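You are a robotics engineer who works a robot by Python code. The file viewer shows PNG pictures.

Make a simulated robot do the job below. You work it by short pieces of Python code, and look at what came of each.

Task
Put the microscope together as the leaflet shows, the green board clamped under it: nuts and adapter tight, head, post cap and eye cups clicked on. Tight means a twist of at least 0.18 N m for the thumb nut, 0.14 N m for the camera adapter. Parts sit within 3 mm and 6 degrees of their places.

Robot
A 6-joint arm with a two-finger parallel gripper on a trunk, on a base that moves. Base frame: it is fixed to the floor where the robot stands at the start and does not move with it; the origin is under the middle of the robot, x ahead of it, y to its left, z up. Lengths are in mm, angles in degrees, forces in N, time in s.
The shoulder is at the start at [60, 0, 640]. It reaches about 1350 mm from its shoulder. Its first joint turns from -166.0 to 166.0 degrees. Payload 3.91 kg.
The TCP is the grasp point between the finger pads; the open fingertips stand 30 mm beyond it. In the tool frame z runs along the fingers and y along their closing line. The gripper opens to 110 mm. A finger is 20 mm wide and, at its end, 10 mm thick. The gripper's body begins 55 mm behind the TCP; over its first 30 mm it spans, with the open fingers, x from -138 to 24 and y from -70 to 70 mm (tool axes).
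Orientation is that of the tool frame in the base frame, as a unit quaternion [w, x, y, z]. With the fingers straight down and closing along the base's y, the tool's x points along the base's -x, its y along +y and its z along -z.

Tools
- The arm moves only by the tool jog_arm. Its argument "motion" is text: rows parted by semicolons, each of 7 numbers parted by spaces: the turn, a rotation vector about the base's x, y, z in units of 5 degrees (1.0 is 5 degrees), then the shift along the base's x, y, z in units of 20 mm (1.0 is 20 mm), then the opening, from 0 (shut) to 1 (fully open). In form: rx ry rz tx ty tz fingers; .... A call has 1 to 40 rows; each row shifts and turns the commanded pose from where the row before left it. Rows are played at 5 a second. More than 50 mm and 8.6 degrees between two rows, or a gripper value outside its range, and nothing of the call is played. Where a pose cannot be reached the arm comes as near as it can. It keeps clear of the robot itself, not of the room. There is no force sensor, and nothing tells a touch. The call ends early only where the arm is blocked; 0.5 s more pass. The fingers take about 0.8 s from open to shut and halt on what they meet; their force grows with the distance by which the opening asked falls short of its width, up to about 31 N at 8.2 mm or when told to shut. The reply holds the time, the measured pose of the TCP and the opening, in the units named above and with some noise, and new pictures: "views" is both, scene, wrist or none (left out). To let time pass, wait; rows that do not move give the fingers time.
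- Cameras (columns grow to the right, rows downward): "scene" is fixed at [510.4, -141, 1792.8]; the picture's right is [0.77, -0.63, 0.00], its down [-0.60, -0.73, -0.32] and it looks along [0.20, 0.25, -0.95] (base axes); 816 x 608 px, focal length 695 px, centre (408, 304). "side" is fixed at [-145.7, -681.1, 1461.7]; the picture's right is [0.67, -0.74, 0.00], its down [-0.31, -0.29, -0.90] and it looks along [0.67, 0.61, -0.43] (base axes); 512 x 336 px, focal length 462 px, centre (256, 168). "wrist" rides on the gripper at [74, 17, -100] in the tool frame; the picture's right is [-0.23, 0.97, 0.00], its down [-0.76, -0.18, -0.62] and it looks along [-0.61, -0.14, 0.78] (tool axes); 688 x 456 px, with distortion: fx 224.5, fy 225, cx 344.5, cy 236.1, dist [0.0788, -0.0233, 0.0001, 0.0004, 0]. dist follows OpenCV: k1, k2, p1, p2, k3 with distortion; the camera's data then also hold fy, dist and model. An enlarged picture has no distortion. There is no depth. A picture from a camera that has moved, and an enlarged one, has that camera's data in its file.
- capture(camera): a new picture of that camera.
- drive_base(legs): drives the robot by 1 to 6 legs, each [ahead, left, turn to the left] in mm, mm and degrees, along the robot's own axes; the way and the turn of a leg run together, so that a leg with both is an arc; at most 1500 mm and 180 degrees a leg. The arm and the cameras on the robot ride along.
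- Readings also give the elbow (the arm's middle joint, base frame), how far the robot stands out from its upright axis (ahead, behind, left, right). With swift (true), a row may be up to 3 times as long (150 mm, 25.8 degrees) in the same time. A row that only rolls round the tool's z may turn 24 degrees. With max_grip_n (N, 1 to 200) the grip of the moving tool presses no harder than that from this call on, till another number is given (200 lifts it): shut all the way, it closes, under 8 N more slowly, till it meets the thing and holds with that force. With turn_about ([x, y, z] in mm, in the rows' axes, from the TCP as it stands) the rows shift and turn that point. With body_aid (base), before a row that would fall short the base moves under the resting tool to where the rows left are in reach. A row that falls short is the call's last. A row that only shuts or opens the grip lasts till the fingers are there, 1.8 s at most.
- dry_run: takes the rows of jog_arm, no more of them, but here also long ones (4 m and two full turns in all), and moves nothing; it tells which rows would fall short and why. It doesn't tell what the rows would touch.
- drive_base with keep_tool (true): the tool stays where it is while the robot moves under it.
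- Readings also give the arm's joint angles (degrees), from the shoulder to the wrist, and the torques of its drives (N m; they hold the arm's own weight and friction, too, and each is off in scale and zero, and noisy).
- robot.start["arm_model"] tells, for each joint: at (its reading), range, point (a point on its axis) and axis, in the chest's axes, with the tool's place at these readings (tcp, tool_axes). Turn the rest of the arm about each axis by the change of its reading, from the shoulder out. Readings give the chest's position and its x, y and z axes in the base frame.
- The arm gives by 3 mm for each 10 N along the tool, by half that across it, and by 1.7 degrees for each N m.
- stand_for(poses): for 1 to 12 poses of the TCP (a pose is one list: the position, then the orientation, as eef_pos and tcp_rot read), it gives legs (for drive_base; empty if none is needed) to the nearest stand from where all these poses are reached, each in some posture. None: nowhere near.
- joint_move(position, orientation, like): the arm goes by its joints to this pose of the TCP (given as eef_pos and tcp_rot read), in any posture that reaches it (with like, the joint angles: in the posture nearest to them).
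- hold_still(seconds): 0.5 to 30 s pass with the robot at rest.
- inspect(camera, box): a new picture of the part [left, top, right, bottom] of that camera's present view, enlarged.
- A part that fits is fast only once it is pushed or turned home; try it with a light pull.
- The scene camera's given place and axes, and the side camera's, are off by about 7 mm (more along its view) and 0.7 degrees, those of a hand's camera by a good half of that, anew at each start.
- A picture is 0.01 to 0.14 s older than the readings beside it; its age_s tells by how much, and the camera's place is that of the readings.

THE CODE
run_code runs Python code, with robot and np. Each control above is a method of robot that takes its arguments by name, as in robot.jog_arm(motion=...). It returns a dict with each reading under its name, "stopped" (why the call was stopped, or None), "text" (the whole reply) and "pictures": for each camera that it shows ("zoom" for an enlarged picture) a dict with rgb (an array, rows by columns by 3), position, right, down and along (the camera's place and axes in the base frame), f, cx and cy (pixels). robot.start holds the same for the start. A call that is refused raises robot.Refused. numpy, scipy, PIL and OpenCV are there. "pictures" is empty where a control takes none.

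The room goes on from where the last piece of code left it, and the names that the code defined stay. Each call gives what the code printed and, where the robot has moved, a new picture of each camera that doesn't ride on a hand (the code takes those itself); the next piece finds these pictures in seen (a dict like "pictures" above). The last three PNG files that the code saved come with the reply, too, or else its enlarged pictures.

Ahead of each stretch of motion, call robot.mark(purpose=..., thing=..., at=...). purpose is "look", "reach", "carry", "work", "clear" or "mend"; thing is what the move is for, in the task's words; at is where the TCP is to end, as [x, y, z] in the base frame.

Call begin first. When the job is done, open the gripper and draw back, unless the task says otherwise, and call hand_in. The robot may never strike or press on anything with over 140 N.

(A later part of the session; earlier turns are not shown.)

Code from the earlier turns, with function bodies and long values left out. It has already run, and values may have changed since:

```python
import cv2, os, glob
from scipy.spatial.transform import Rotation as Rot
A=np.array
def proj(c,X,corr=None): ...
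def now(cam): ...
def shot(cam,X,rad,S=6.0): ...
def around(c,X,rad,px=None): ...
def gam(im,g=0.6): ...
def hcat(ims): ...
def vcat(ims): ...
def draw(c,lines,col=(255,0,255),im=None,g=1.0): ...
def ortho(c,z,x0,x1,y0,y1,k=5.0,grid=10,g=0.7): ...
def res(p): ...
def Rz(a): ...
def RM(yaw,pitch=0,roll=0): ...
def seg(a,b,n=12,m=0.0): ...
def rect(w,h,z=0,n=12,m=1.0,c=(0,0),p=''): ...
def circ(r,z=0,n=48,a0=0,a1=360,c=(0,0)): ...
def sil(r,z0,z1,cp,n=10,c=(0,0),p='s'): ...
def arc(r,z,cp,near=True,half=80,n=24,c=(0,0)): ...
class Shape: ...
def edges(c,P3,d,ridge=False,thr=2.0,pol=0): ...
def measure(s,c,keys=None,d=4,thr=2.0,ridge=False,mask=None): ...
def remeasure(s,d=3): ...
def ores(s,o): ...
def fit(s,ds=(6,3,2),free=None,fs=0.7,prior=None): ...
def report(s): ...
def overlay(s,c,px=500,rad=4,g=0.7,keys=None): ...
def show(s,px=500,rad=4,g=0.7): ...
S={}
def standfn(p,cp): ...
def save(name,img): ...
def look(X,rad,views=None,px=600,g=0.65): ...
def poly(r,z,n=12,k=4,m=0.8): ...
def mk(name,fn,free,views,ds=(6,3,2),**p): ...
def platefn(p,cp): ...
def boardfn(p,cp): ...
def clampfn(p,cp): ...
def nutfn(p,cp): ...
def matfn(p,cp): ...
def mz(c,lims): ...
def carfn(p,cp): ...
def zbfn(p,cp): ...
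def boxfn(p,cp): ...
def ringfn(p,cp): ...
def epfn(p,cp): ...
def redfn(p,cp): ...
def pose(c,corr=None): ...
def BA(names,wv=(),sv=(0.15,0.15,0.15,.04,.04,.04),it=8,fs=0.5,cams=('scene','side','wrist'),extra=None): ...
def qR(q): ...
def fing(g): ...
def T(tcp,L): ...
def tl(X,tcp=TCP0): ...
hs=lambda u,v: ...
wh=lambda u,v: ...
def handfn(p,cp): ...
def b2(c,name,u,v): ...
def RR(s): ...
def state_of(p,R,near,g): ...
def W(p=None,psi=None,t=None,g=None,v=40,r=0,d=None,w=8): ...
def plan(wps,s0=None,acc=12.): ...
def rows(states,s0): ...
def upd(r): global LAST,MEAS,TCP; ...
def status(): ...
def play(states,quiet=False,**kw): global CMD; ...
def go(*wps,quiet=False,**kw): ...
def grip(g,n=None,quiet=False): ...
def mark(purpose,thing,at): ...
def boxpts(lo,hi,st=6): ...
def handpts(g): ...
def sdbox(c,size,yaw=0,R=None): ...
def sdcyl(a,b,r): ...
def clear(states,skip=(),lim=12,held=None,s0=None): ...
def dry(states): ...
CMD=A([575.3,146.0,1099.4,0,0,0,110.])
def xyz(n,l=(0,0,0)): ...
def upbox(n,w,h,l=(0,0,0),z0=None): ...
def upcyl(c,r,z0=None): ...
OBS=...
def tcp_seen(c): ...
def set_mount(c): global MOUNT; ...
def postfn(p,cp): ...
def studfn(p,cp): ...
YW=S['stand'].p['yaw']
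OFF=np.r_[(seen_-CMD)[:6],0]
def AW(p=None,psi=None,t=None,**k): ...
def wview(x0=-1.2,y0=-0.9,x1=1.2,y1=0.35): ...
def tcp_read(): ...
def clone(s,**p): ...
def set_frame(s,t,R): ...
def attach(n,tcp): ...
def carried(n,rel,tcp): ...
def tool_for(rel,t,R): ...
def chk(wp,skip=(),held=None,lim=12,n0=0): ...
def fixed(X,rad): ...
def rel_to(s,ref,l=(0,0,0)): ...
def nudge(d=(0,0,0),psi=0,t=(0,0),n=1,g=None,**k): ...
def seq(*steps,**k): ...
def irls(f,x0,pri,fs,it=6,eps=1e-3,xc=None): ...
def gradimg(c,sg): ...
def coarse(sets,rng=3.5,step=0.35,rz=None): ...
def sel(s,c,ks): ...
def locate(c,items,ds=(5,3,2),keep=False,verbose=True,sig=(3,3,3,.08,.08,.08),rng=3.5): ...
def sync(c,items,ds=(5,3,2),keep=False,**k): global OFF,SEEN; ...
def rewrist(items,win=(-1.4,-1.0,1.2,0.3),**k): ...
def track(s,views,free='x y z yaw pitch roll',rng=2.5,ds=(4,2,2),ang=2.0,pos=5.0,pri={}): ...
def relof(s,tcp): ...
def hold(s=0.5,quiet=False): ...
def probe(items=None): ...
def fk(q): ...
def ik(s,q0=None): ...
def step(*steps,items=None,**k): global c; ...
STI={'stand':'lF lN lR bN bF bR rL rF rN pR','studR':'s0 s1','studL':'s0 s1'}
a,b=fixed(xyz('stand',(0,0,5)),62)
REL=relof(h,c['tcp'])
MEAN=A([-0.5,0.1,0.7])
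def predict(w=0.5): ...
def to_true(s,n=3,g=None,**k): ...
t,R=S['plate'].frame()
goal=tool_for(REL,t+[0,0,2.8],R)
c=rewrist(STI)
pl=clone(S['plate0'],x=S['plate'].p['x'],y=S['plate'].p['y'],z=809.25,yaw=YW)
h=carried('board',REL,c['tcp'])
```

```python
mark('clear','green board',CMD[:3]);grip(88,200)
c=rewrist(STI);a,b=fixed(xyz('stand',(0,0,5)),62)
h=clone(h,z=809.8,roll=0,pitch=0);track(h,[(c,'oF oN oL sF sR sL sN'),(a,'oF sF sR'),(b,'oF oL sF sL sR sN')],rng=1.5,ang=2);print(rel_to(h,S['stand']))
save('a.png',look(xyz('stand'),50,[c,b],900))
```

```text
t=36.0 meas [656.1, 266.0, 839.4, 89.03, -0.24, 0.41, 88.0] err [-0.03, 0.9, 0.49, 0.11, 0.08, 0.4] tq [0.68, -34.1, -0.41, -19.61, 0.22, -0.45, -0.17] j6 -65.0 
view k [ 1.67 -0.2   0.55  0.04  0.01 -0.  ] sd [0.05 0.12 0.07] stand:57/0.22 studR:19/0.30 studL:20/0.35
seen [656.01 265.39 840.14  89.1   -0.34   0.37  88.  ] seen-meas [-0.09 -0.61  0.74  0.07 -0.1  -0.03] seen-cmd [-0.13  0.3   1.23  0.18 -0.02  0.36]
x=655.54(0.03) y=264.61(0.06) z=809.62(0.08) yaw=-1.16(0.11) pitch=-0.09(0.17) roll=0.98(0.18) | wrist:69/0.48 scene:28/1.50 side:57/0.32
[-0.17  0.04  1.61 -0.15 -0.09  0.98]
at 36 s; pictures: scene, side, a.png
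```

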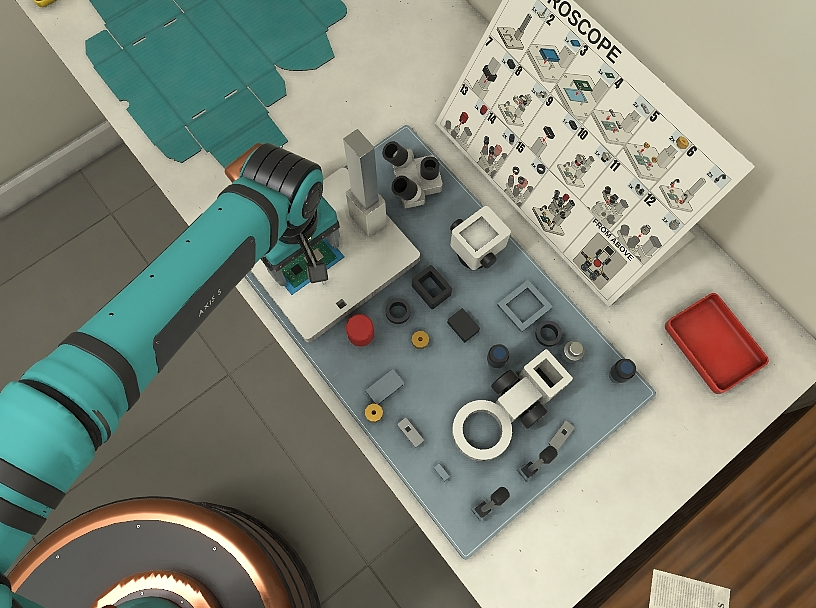

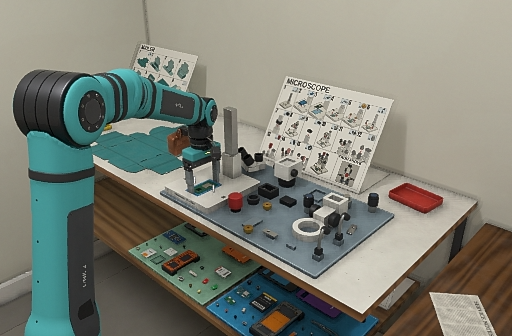

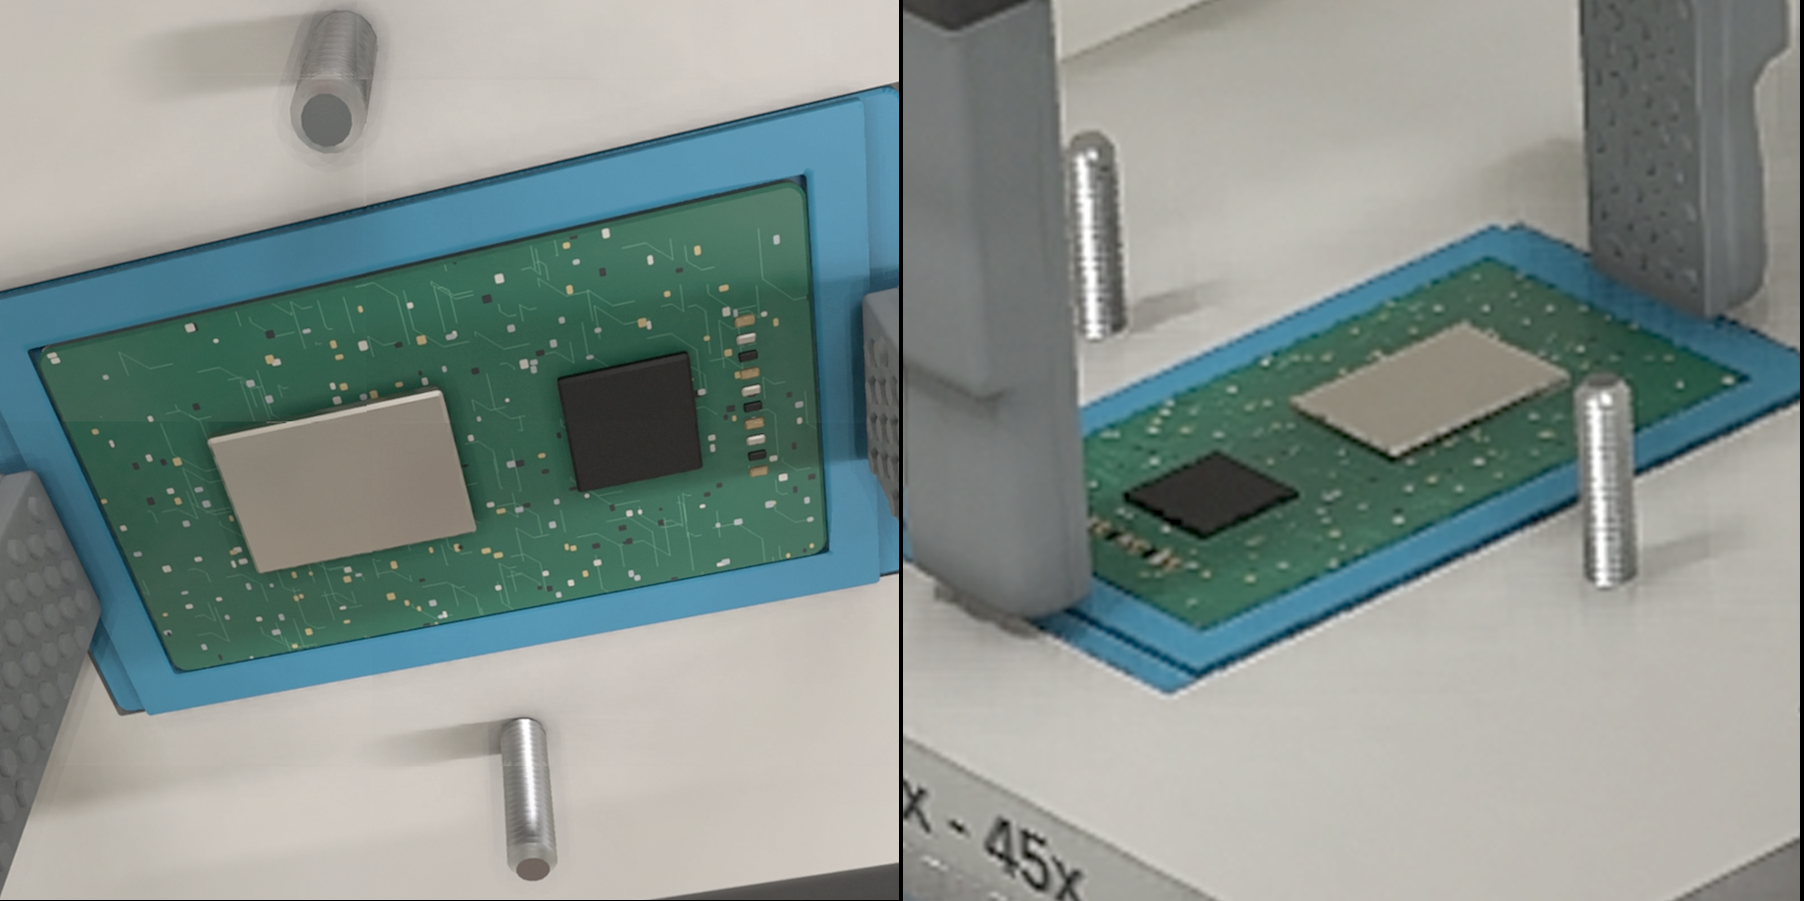

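```python
S['board']=h
OFF[:]=[*MEAN,0,0,0.2,0]
cl=S['cl1'];p=xyz('cl1',(6,0,0));PSI=cl.p['yaw']+180
wp=[W(d=[0,0,50],r=30,v=25),AW([p[0]+8,p[1]+20,895],PSI,(0,0),g=34,r=45),AW([p[0],p[1],860],r=15),AW([p[0],p[1],827.7],v=14)]
chk(wp,n0=1);mark('reach','clamp',[p[0],p[1],827.7]);go(*wp)
c=wview(-1.4,-1.0,1.3,0.3);save('a.png',c['rgb'])
sync(c,{'cl1':None,'nutA':None,'car':'ro ri','mat':'N'} if 0 else {'cl1':None,'nutA':None,'car':'ro ri'})
a,b=fixed(xyz('stand',(0,0,5)),62);track(h,[(a,'oF oL oN oR sF sR sL sN'),(b,'oF oL sF sL sR sN')],rng=0);print(rel_to(h,S['stand']))
save('b.png',look(xyz('stand'),50,[a],800))
```

```text
clearance: fing-cl1 9.0@[612, -35, 831, 89], fing-mat 9.8@[612, -35, 828, 89]
13 rows
t=39.5 meas [613.5, -37.0, 827.3, 89.35, 0.16, -0.33, 34.1] err [0.6, -2.22, 0.3, 0.3, 0.16, -0.13] tq [0.68, -25.54, -0.32, -19.39, 0.29, -0.46, -0.05] j6 -93.2 
view k [ 0.93  0.28 -0.55  0.01  0.02  0.01] sd [0.07 0.1  0.05] cl1:56/0.13 nutA:20/0.42 car:102/0.46
seen [612.73 -36.79 827.4   89.29   0.19  -0.32  34.1 ] seen-meas [-0.77  0.21  0.1  -0.06  0.03  0.  ] seen-cmd [-0.16 -2.01  0.4   0.24  0.19 -0.12]
x=655.57(0.07) y=264.74(0.11) z=809.25(0.16) yaw=-1.32(0.21) pitch=-0.69(0.30) roll=1.61(0.39) | scene:88/0.82 side:60/0.20
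[-0.14  0.17  1.24 -0.31 -0.69  1.61]
at 40 s; pictures: scene, side, a.png, b.png
```

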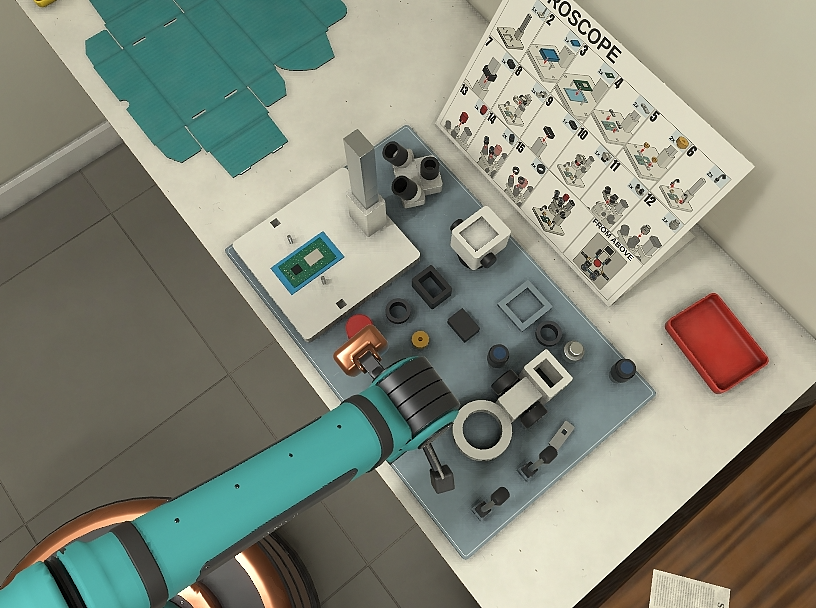

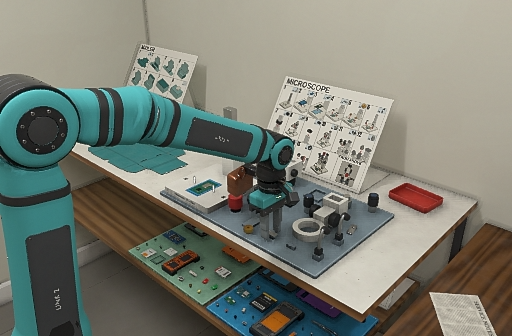

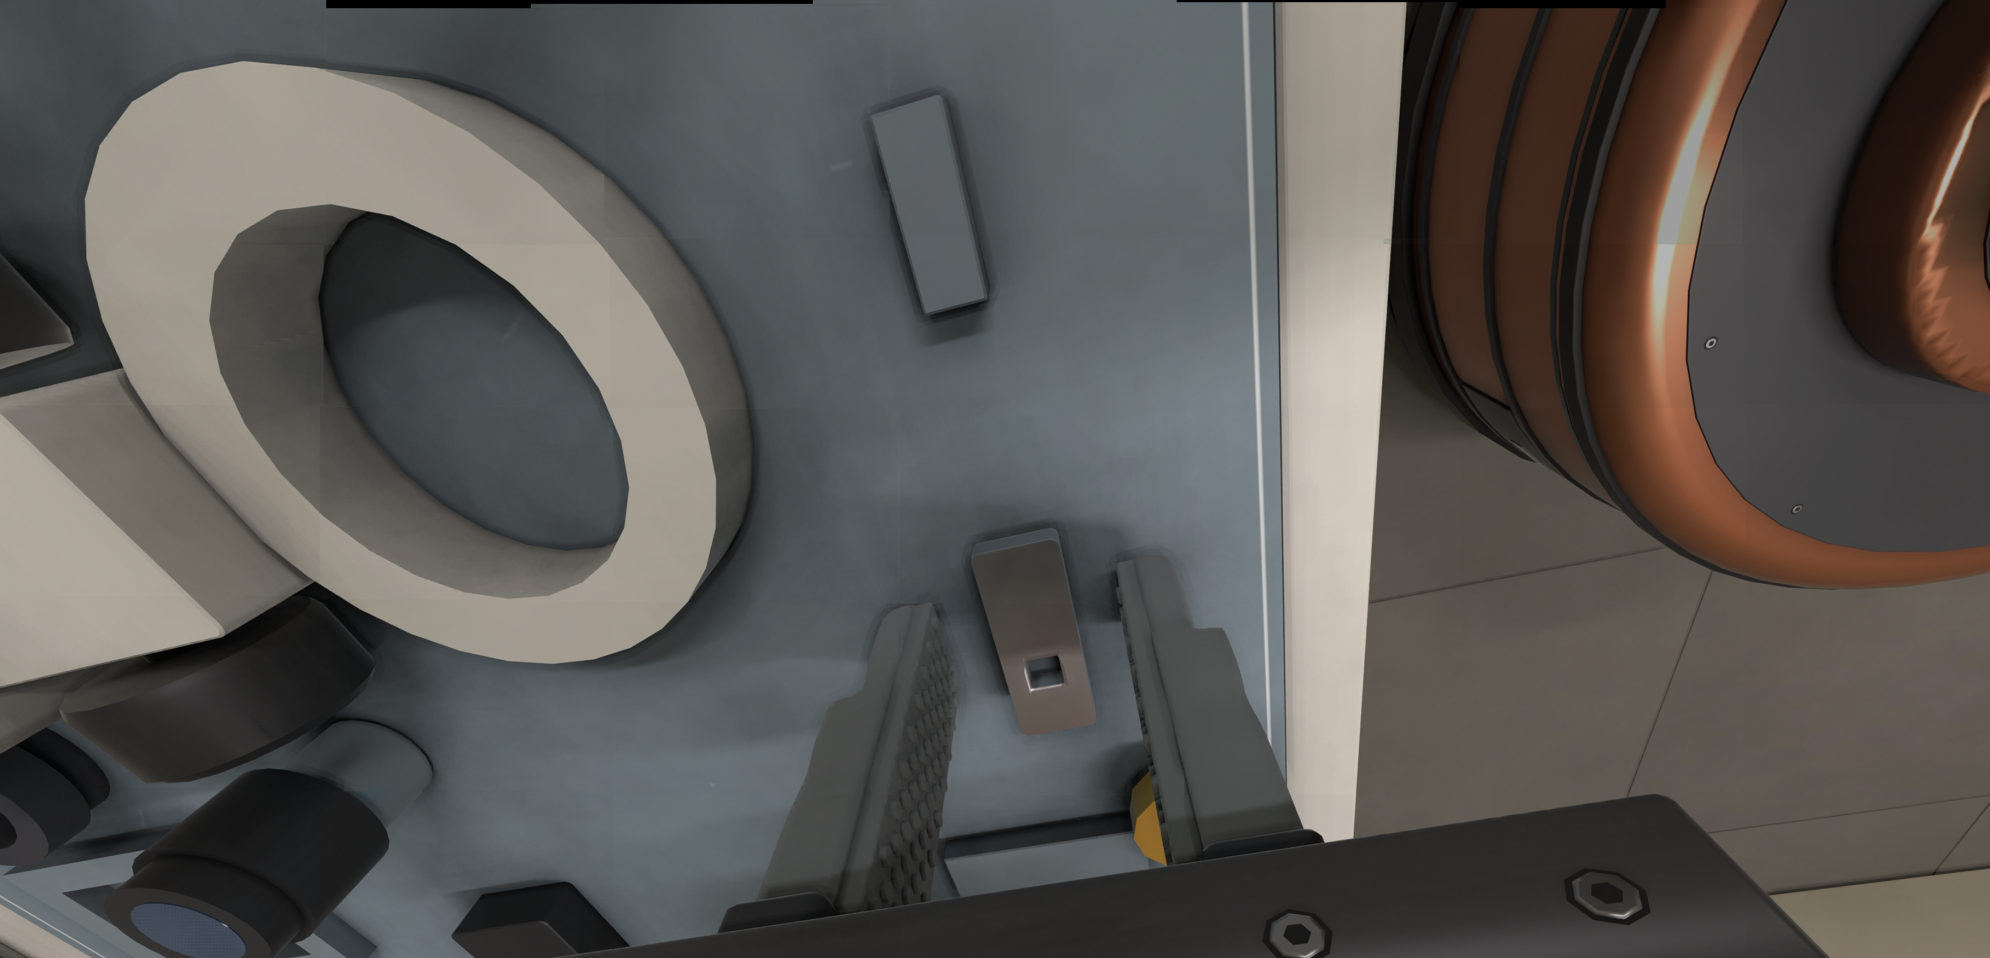

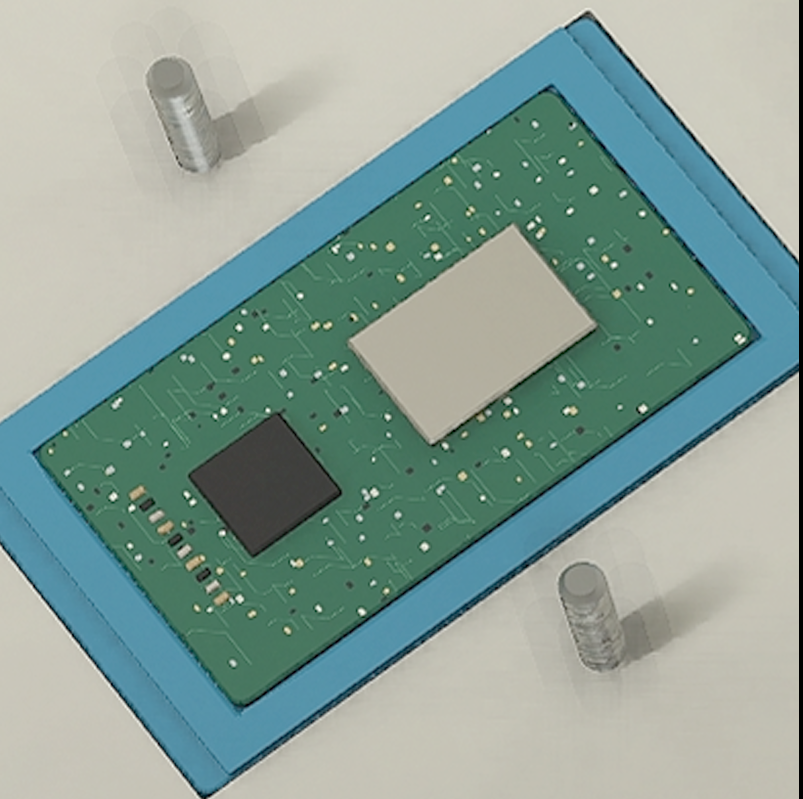

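```python
def plane_h(views,t,R,box,zs):
    xs=np.arange(box[0],box[1],0.15);ys=np.arange(box[2],box[3],0.15);X,Y=np.meshgrid(xs,ys);sc=[]
    for z in zs:
        P3=np.stack([X,Y,np.full_like(X,z)],-1)@R.T+t;I=[]
        for v in views:
            uv=(proj(v,P3)-0.5).astype(np.float32);g=cv2.remap(v['rgb'][...,0].astype(np.float32),uv[...,0],uv[...,1],cv2.INTER_CUBIC)
            g=cv2.GaussianBlur(g,(0,0),3)-cv2.GaussianBlur(g,(0,0),9);I.append((g-g.mean())/g.std())
        sc.append((I[0]*I[1]).mean())
    return round(zs[np.argmax(sc)],2),round(max(sc),2)
t,R=S['stand'].frame()
for box in((-36,0,11,20),(0,36,11,20),(-36,0,-20,-11),(10,36,-20,-11)): print(box,plane_h([a,b],t,R,box,np.arange(0,4,0.05)))
```

```text
(-36, 0, 11, 20) (np.float64(1.6), np.float32(0.84))
(0, 36, 11, 20) (np.float64(1.75), np.float32(0.61))
(-36, 0, -20, -11) (np.float64(1.6), np.float32(0.89))
(10, 36, -20, -11) (np.float64(1.55), np.float32(0.27))
at 40 s; pictures: none, as the robot has not moved
```

```python
S['board'].p.update(z=809.62,pitch=0,roll=0,yaw=-1.16,y=264.65)
REL=relof(S['cl1'],c['tcp']);print(REL[0]);grip(0)
c=wview(-0.5,-0.7,0.6,0.3);c['tcp']=tcp_seen(c)
h=carried('cl1',(REL[0]*[1,0,1],REL[1]),c['tcp']);track(h,[(c,None)],'x y z yaw',rng=1,pri=dict(z=.3));REL=relof(h,c['tcp']);print(REL[0],Rot.from_matrix(REL[1]).as_euler('ZYX',degrees=True))
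sL=xyz('stand',(0,43,24));sR=xyz('stand',(0,-43,24))
goal=tool_for(REL,sL+[0,0,8.5],Rz(YW-90));print(goal.round(2))
OFF[:]=[*MEAN,0.1,0,0.1,0]
wp=[W(d=[0,0,60],r=35,v=25),AW([goal[0],goal[1]-25,895],goal[3],goal[4:6],r=30),AW(goal[:3]+[0,0,12],r=8,v=25),AW(goal[:3],v=8)]
held=(boxpts([-23,-8,25],[19,8,32],4),16);chk(wp,('cl1',),held,n0=1)
mark('carry','clamp',goal);go(*wp);del OBS['cl1']
STI={'stand':'lF lN lR lL bN bF bL bR rL rF rN','studR':'s0 s1','board':'sF sR sL sN'}
c=wview(-1.4,-1.0,1.3,0.3);save('a.png',c['rgb'])
```

```text
[-8.01596541  0.48121144 25.44530498]
t=40.1 meas [613.3, -35.3, 827.5, 89.35, 0.16, -0.33, 14.9] err [0.4, -0.52, 0.5, 0.3, 0.16, -0.13] tq [-0.22, -25.41, -0.9, -20.22, 0.26, -0.4, -0.08] j6 -93.1 
x=614.03(0.04) y=-28.89(0.10) z=801.71(0.16) yaw=-91.07(0.13) | wrist:44/0.25
[-7.24107987 -0.03044175 25.04316011] [  0.37027983   0.1998384  179.67993574]
[656.21 300.23 865.53  89.37   0.19  -0.32   0.  ]
clearance: held-studL 0.7@[656, 300, 866, 89], fing-studL 5.7@[656, 300, 866, 89]
13 rows
t=43.5 meas [657.5, 301.5, 864.6, 89.35, -0.0, -0.32, 14.9] err [0.79, 1.37, -0.23, 0.09, -0.2, 0.1] tq [1.52, -36.36, -2.23, -19.24, 0.15, -0.35, -0.14] j6 -62.5
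at 44 s; pictures: scene, side, a.png
```

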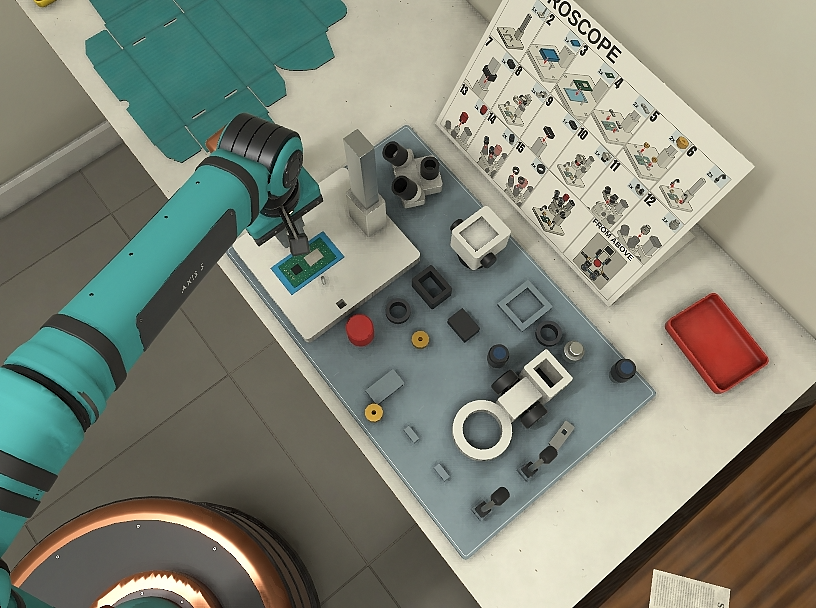

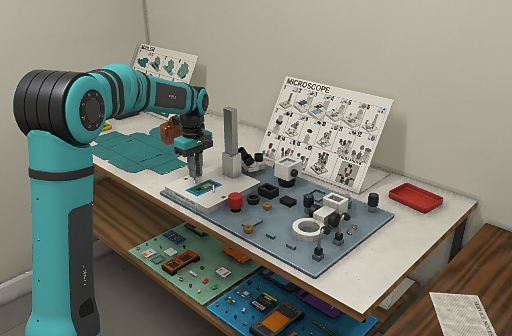

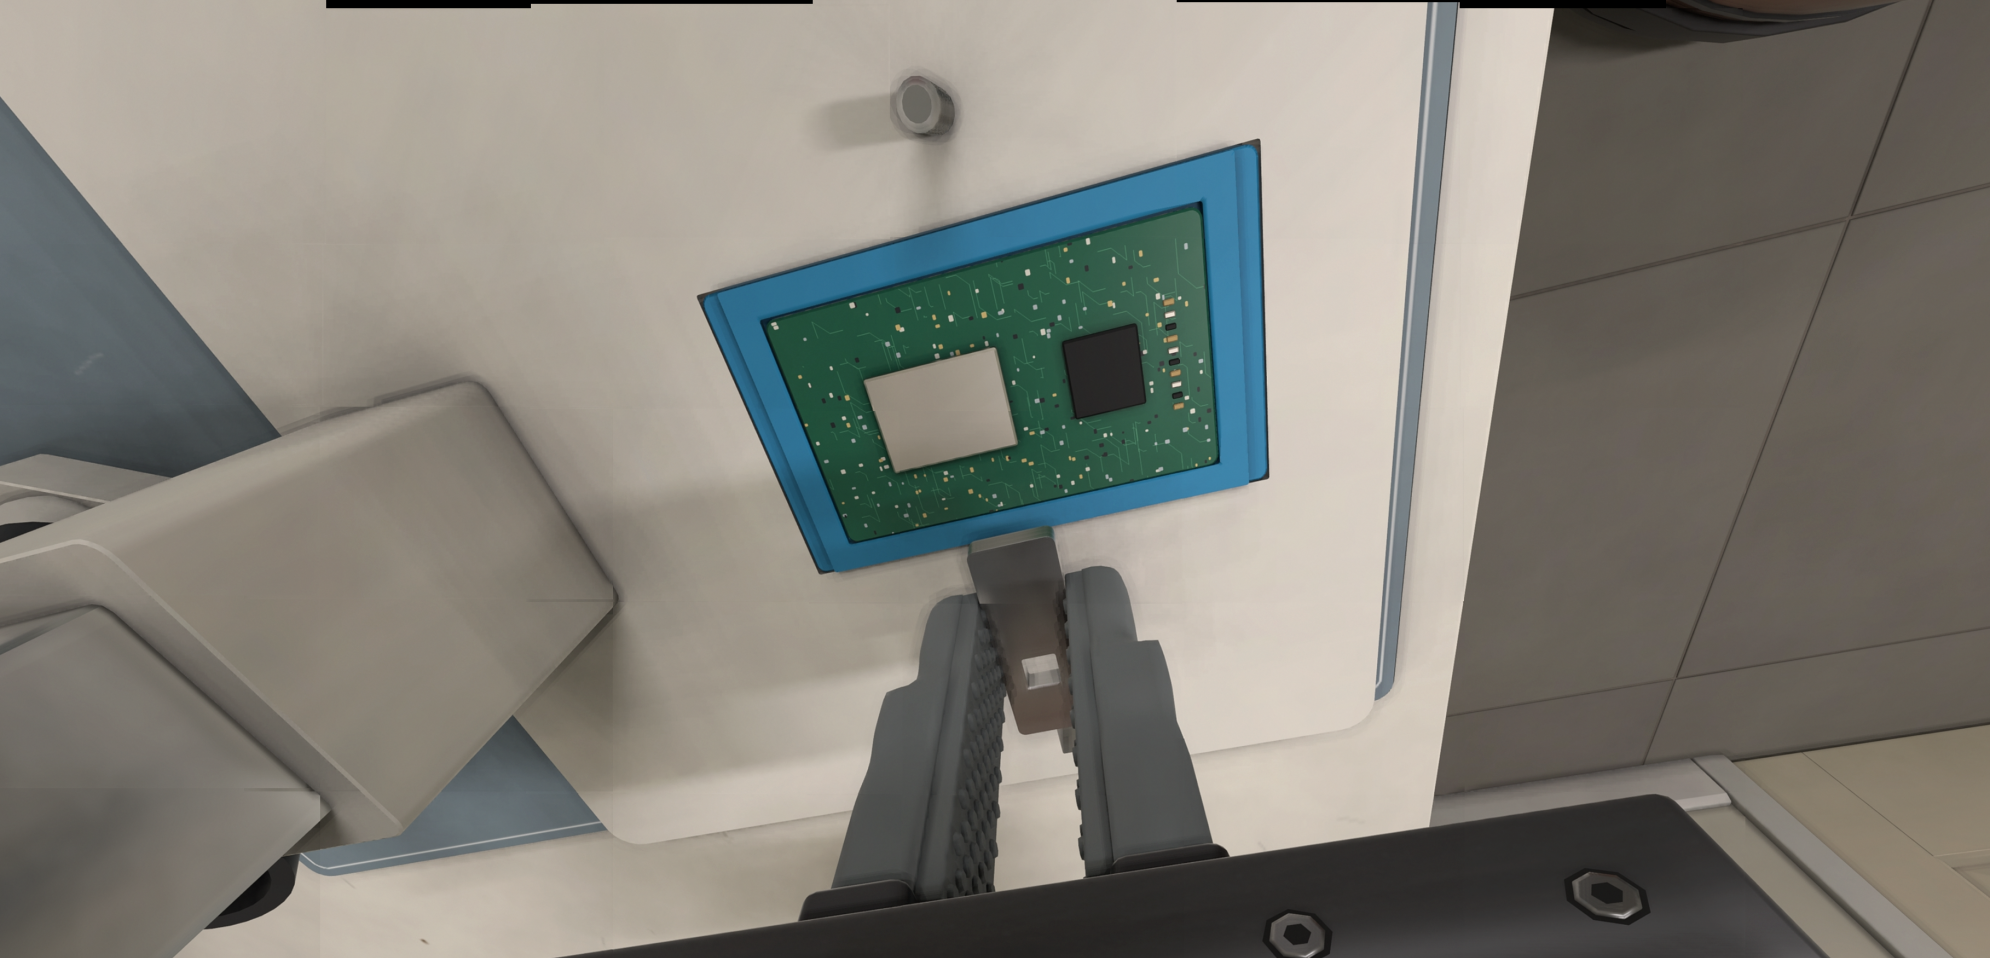

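```python
STI={'stand':'pR pF pN bN bF bL','board':'sF sR sL sN'}
sync(c,STI)
def clampfn(p,cp):
    d=rect(p['w'],p['h'],0,10,2,c=(p['ox'],0),p='o');d.update(rect(p['hw'],p['hw'],0,4,1.2,p='h'));d.update(rect(p['w'],p['h'],-5,10,2,c=(p['ox'],0),p='b'));return d
S['cl1'].fn=clampfn;S['cl2'].fn=clampfn
for n in('cl1','cl2'):
    for o in S[n].obs:
        if o['keys'] is None:o['keys']='oF oN oL oR hF hN hL hR'
b=shot('side',sL,40)
h=carried('cl1',REL,c['tcp']);print(rel_to(h,S['stand']))
track(h,[(c,'oN oL oR hF hN hL hR bF'),(b,'oF oL bF bR')],'x y z yaw pitch',rng=0.8,ang=.5);print(rel_to(h,S['stand']));print(relof(h,c['tcp'])[0])
save('a.png',show(h,800,rad=14))
```

```text
view k [ 0.84 -0.04 -1.2  -0.05  0.01  0.07] sd [0.08 0.09 0.04] stand:85/0.13 board:29/0.72
seen [658.13 301.38 864.95  89.28   0.1   -0.24  14.9 ] seen-meas [ 0.63 -0.12  0.35 -0.07  0.1   0.08] seen-cmd [ 1.43  1.24  0.13  0.01 -0.1   0.18]
[  1.88  44.13  31.91 -90.09  -0.1   -0.08]
x=658.28(0.04) y=308.49(0.07) z=840.20(0.13) yaw=-90.89(0.13) pitch=-0.14(0.18) | wrist:42/0.21 side:28/0.12
[  1.81  43.96  32.19 -89.89  -0.14  -0.08]
[-7.06708364  0.04408875 24.76831128]
at 44 s; pictures: a.png
```

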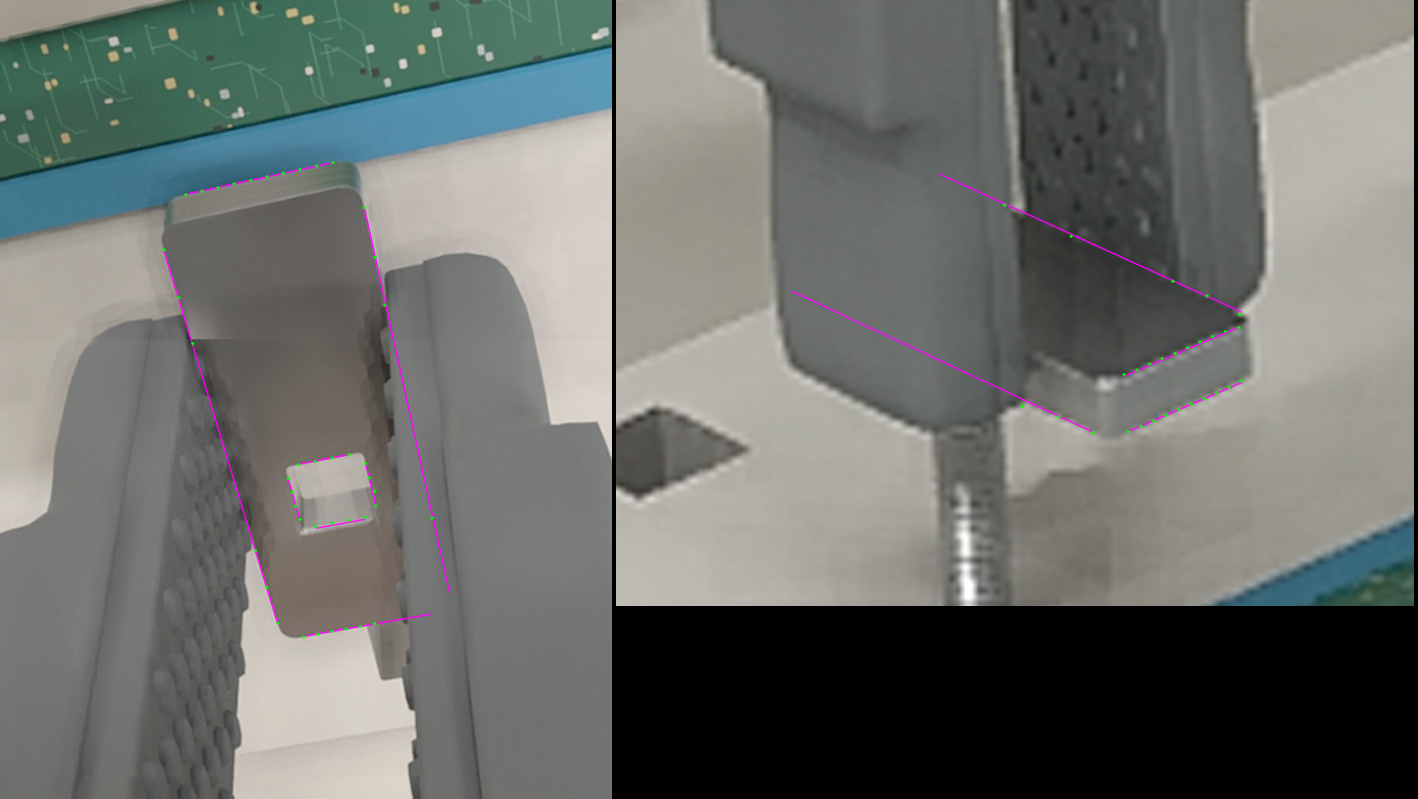

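```python
REL=relof(h,c['tcp']);MEAN=A([-0.35,0.1,0.6])
def approach(rel,t,R,zs,w=0.6,axis=(0,0,1),rot=True,**k):
    """rows that bring the held part's frame to t+z*axis, z in zs"""
    predict(w);st=[]
    for z in zs:
        e=tool_for(rel,A(t)+A(axis)*z,R)-OFF;e[6]=CMD[6]
        if not rot:
            e[3:6]=CMD[3:6];e[:3]=A(t)+A(axis)*z-RR(SEEN)@rel[0]-OFF[:3]
        st.append(e)
    play(st,**k)
approach(REL,sL,Rz(YW-90),[7.2,6.2,5,3.5,2],rot=False)
c=rewrist(STI);h=carried('cl1',REL,c['tcp']);print(rel_to(h,S['stand']))
b=shot('side',sL,40);save('a.png',look(sL,25,[c,b],500))
```

```text
t=44.8 meas [655.9, 300.9, 858.9, 89.35, -0.0, -0.32, 14.9] err [0.31, 1.24, 0.45, 0.09, -0.2, 0.1] tq [-0.25, -36.02, -0.2, -20.25, 0.34, -0.28, -0.04] j6 -62.4 
view k [ 0.93  0.6  -0.7  -0.02  0.02 -0.02] sd [0.08 0.08 0.04] stand:84/0.13 board:32/0.51
seen [655.62 300.13 858.91  89.27   0.12  -0.28  14.9 ] seen-meas [-0.28 -0.77  0.01 -0.08  0.13  0.04] seen-cmd [ 0.03  0.47  0.46  0.   -0.07  0.14]
[ -0.66  42.68  26.15 -89.9   -0.12  -0.04]
at 45 s; pictures: scene, side, a.png
```

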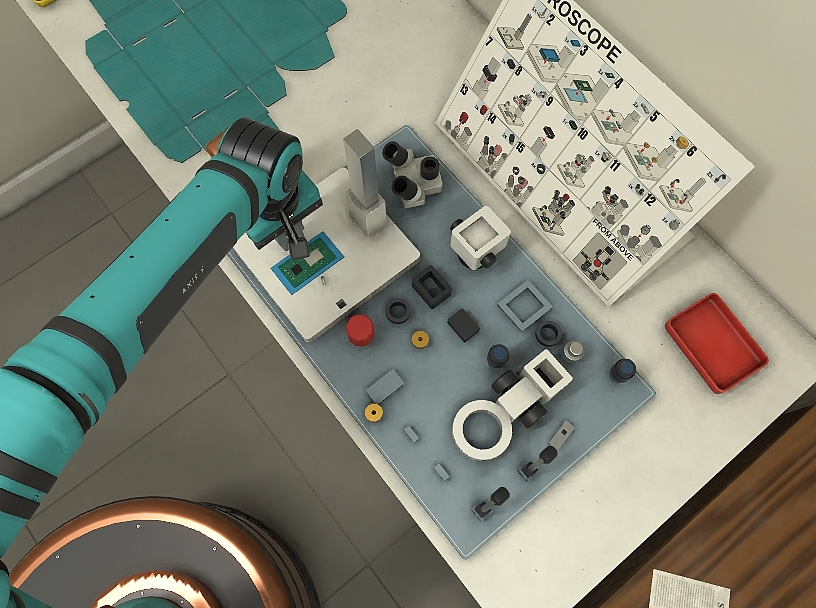

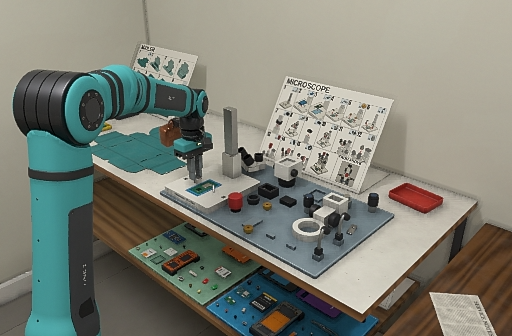

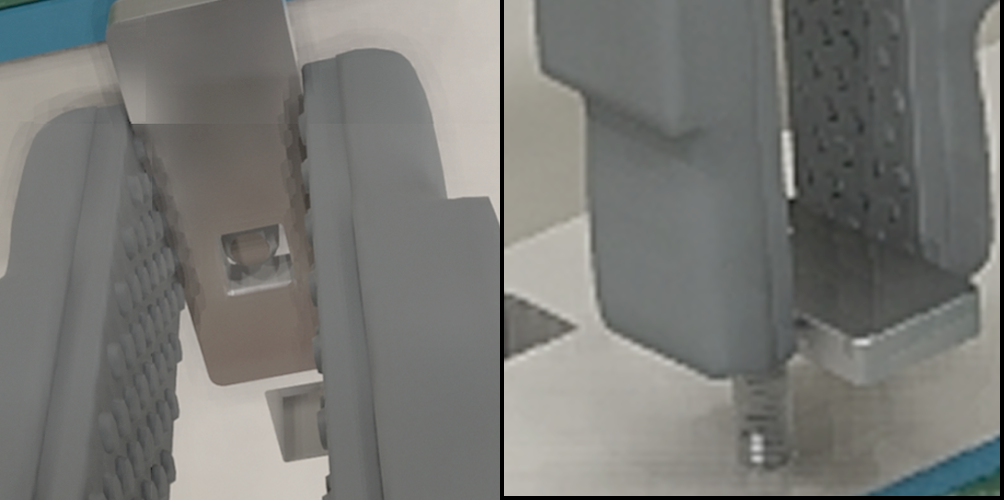

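```python
approach(REL,sL,Rz(YW-90),[-2,-7,-12,-15.5,-17],rot=False)
c=rewrist(STI);h=carried('cl1',REL,c['tcp']);print(rel_to(h,S['stand']))
mark('clear','clamp',CMD[:3]);grip(26)
c=rewrist(STI);b=shot('side',sL-[0,0,15],40)
track(h,[(c,'oN oL oR oF'),(b,'oF bF bR')],'x y z yaw pitch',rng=1,ang=1.5);print(rel_to(h,S['stand']))
save('a.png',look(sL-[0,8,17],28,[c,b],600))
```

```text
t=46.2 meas [655.6, 300.9, 839.5, 89.35, -0.0, -0.32, 14.9] err [-0.81, 0.78, 0.26, 0.09, -0.2, 0.1] tq [0.46, -35.48, -0.65, -19.96, 0.54, -0.33, -0.12] j6 -62.4 
view k [-0.37 -1.51 -1.85 -0.06 -0.   -0.01] sd [0.06 0.07 0.03] stand:81/0.09 board:32/0.54
seen [655.66 300.96 839.75  89.27   0.09  -0.31  14.9 ] seen-meas [ 0.06  0.06  0.25 -0.08  0.09  0.02] seen-cmd [-0.75  0.84  0.51  0.   -0.1   0.12]
[ -0.63  43.5    6.99 -89.9   -0.15  -0.02]
t=46.7 meas [655.7, 301.1, 840.0, 89.35, -0.0, -0.16, 25.7] err [-0.71, 0.98, 0.76, 0.09, -0.2, 0.26] tq [0.87, -35.27, -0.39, -20.44, 0.32, -0.45, -0.14] j6 -62.3 
view k [ 1.59  0.1  -0.46  0.02 -0.02 -0.09] sd [0.07 0.07 0.03] stand:81/0.14 board:32/0.49
seen [655.83 301.13 840.21  89.27   0.05  -0.23  25.7 ] seen-meas [ 0.13  0.03  0.21 -0.08  0.05 -0.07] seen-cmd [-0.58  1.01  0.96  0.   -0.14  0.19]
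x=655.93(0.04) y=308.01(0.11) z=814.67(0.18) yaw=-90.87(0.13) pitch=0.58(0.19) | wrist:40/0.18 side:24/0.68
[ -0.53  43.44   6.66 -89.86   0.58  -0.02]
at 47 s; pictures: scene, side, a.png
```

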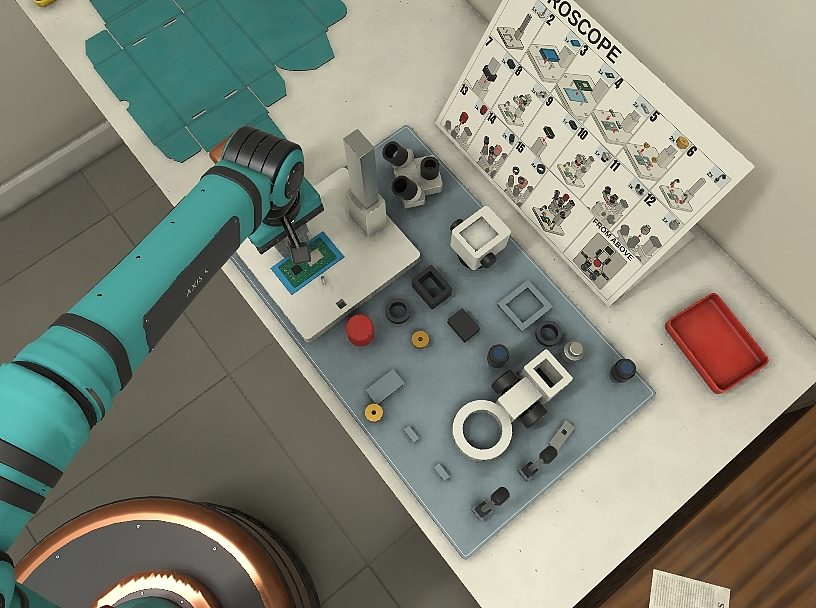

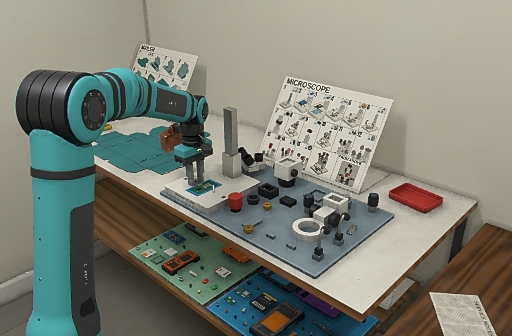

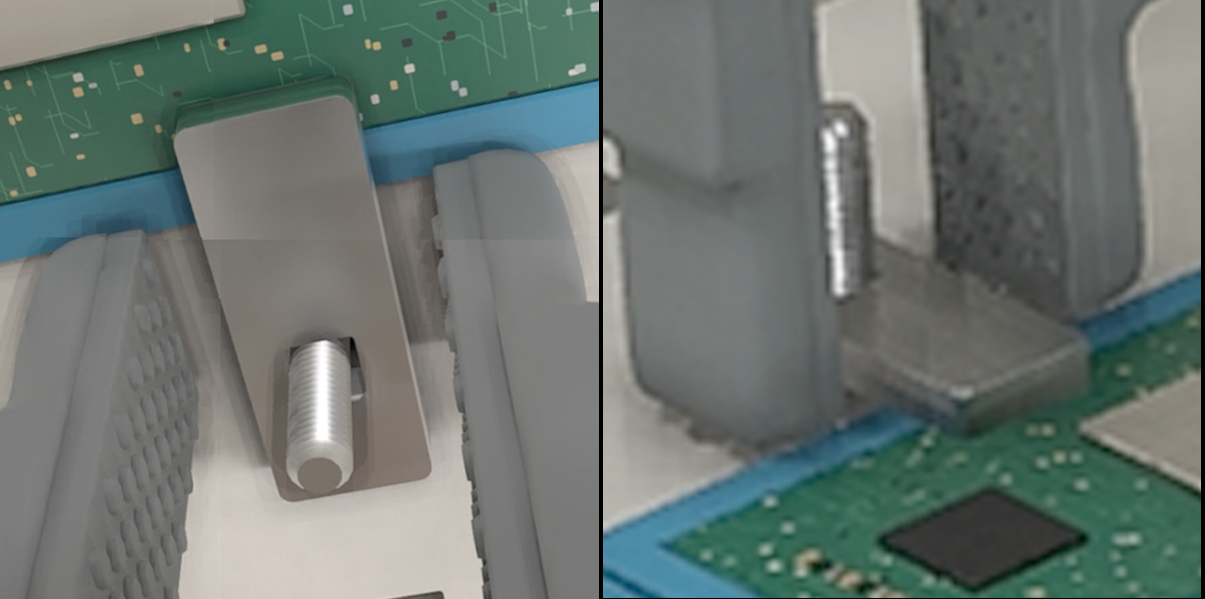

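```python
S['cl1p']=h
cl=S['cl2'];print(cl);cl.p['pitch']=2.8
RELC=(A([-6.5,0,26.0]),np.diag([1.,-1,-1]))
CMD_=CMD.copy();CMD[3]=20;goal=tool_for(RELC,*cl.frame());CMD[3]=CMD_[3];print(goal.round(2))
OFF[:]=[-0.6,-0.4,0.6,0.1,0,0.1,0]
wp=[W(d=[0,0,50],r=30,v=25),AW([668,90,905],72,r=70),AW([goal[0]-5,goal[1]+10,925],goal[3],goal[4:6],g=30,r=40),AW(goal[:3]+[0,0,45],r=15),AW(goal[:3]+[0,0,9],v=16)]
chk(wp,n0=1)
```

```text
x=783.03 y=-174.12 z=794.19 yaw=-169.14 pitch=3.42 w=42.04 h=16.11 ox=6.01 hw=6.78
[ 775.41 -175.58  819.84   10.86    0.53   -2.75   26.  ]
clearance: fing-car.a 5.5@[775, -176, 832, 11], copper-post 6.5@[668, 122, 903, 74], fing-cl2 8.3@[775, -176, 829, 11], fing-studL 9.8@[656, 298, 862, 89], fing-mat 10.5@[775, -176, 829, 11]
19 rows
at 47 s; pictures: none, as the robot has not moved
```

```python
wp=[W(d=[0,0,55],r=25,v=25),AW([658,100,905],84,r=50),AW([goal[0]-5,goal[1]+10,925],goal[3],goal[4:6],g=27,r=40),AW(goal[:3]+[0,0,45],r=15),AW(goal[:3]+[0,0,8],v=16)]
chk(wp,n0=1);mark('reach','clamp',goal);go(*wp)
c=wview(-1.4,-1.0,1.3,0.3);save('a.png',c['rgb'])
sync(c,{'cl2':'oF oN oL oR hF hN hL hR','car':'ro ri oR oN','ep2':'l'})
```

```text
clearance: fing-cl2 6.5@[775, -176, 828, 11], fing-car.a 7.0@[775, -176, 831, 11], fing-mat 9.5@[775, -176, 828, 11], fing-studL 9.7@[656, 300, 861, 89]
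21 rows
t=52.0 meas [776.5, -174.2, 827.4, 11.02, 0.54, -3.17, 25.7] err [0.49, 0.98, 0.16, 0.26, 0.01, -0.32] tq [-0.39, -41.66, -0.88, -19.89, 0.06, -0.63, -0.2] j6 -25.8 
view k [-0.28  0.38 -0.76  0.04 -0.05  0.07] sd [0.09 0.17 0.06] cl2:37/0.07 car:49/0.37
seen [ 775.62 -175.09  827.6    11.07    0.73   -3.06   25.7 ] seen-meas [-0.88 -0.89  0.2   0.05  0.19  0.11] seen-cmd [-0.39  0.09  0.36  0.31  0.2  -0.21]
at 52 s; pictures: scene, side, a.png
```

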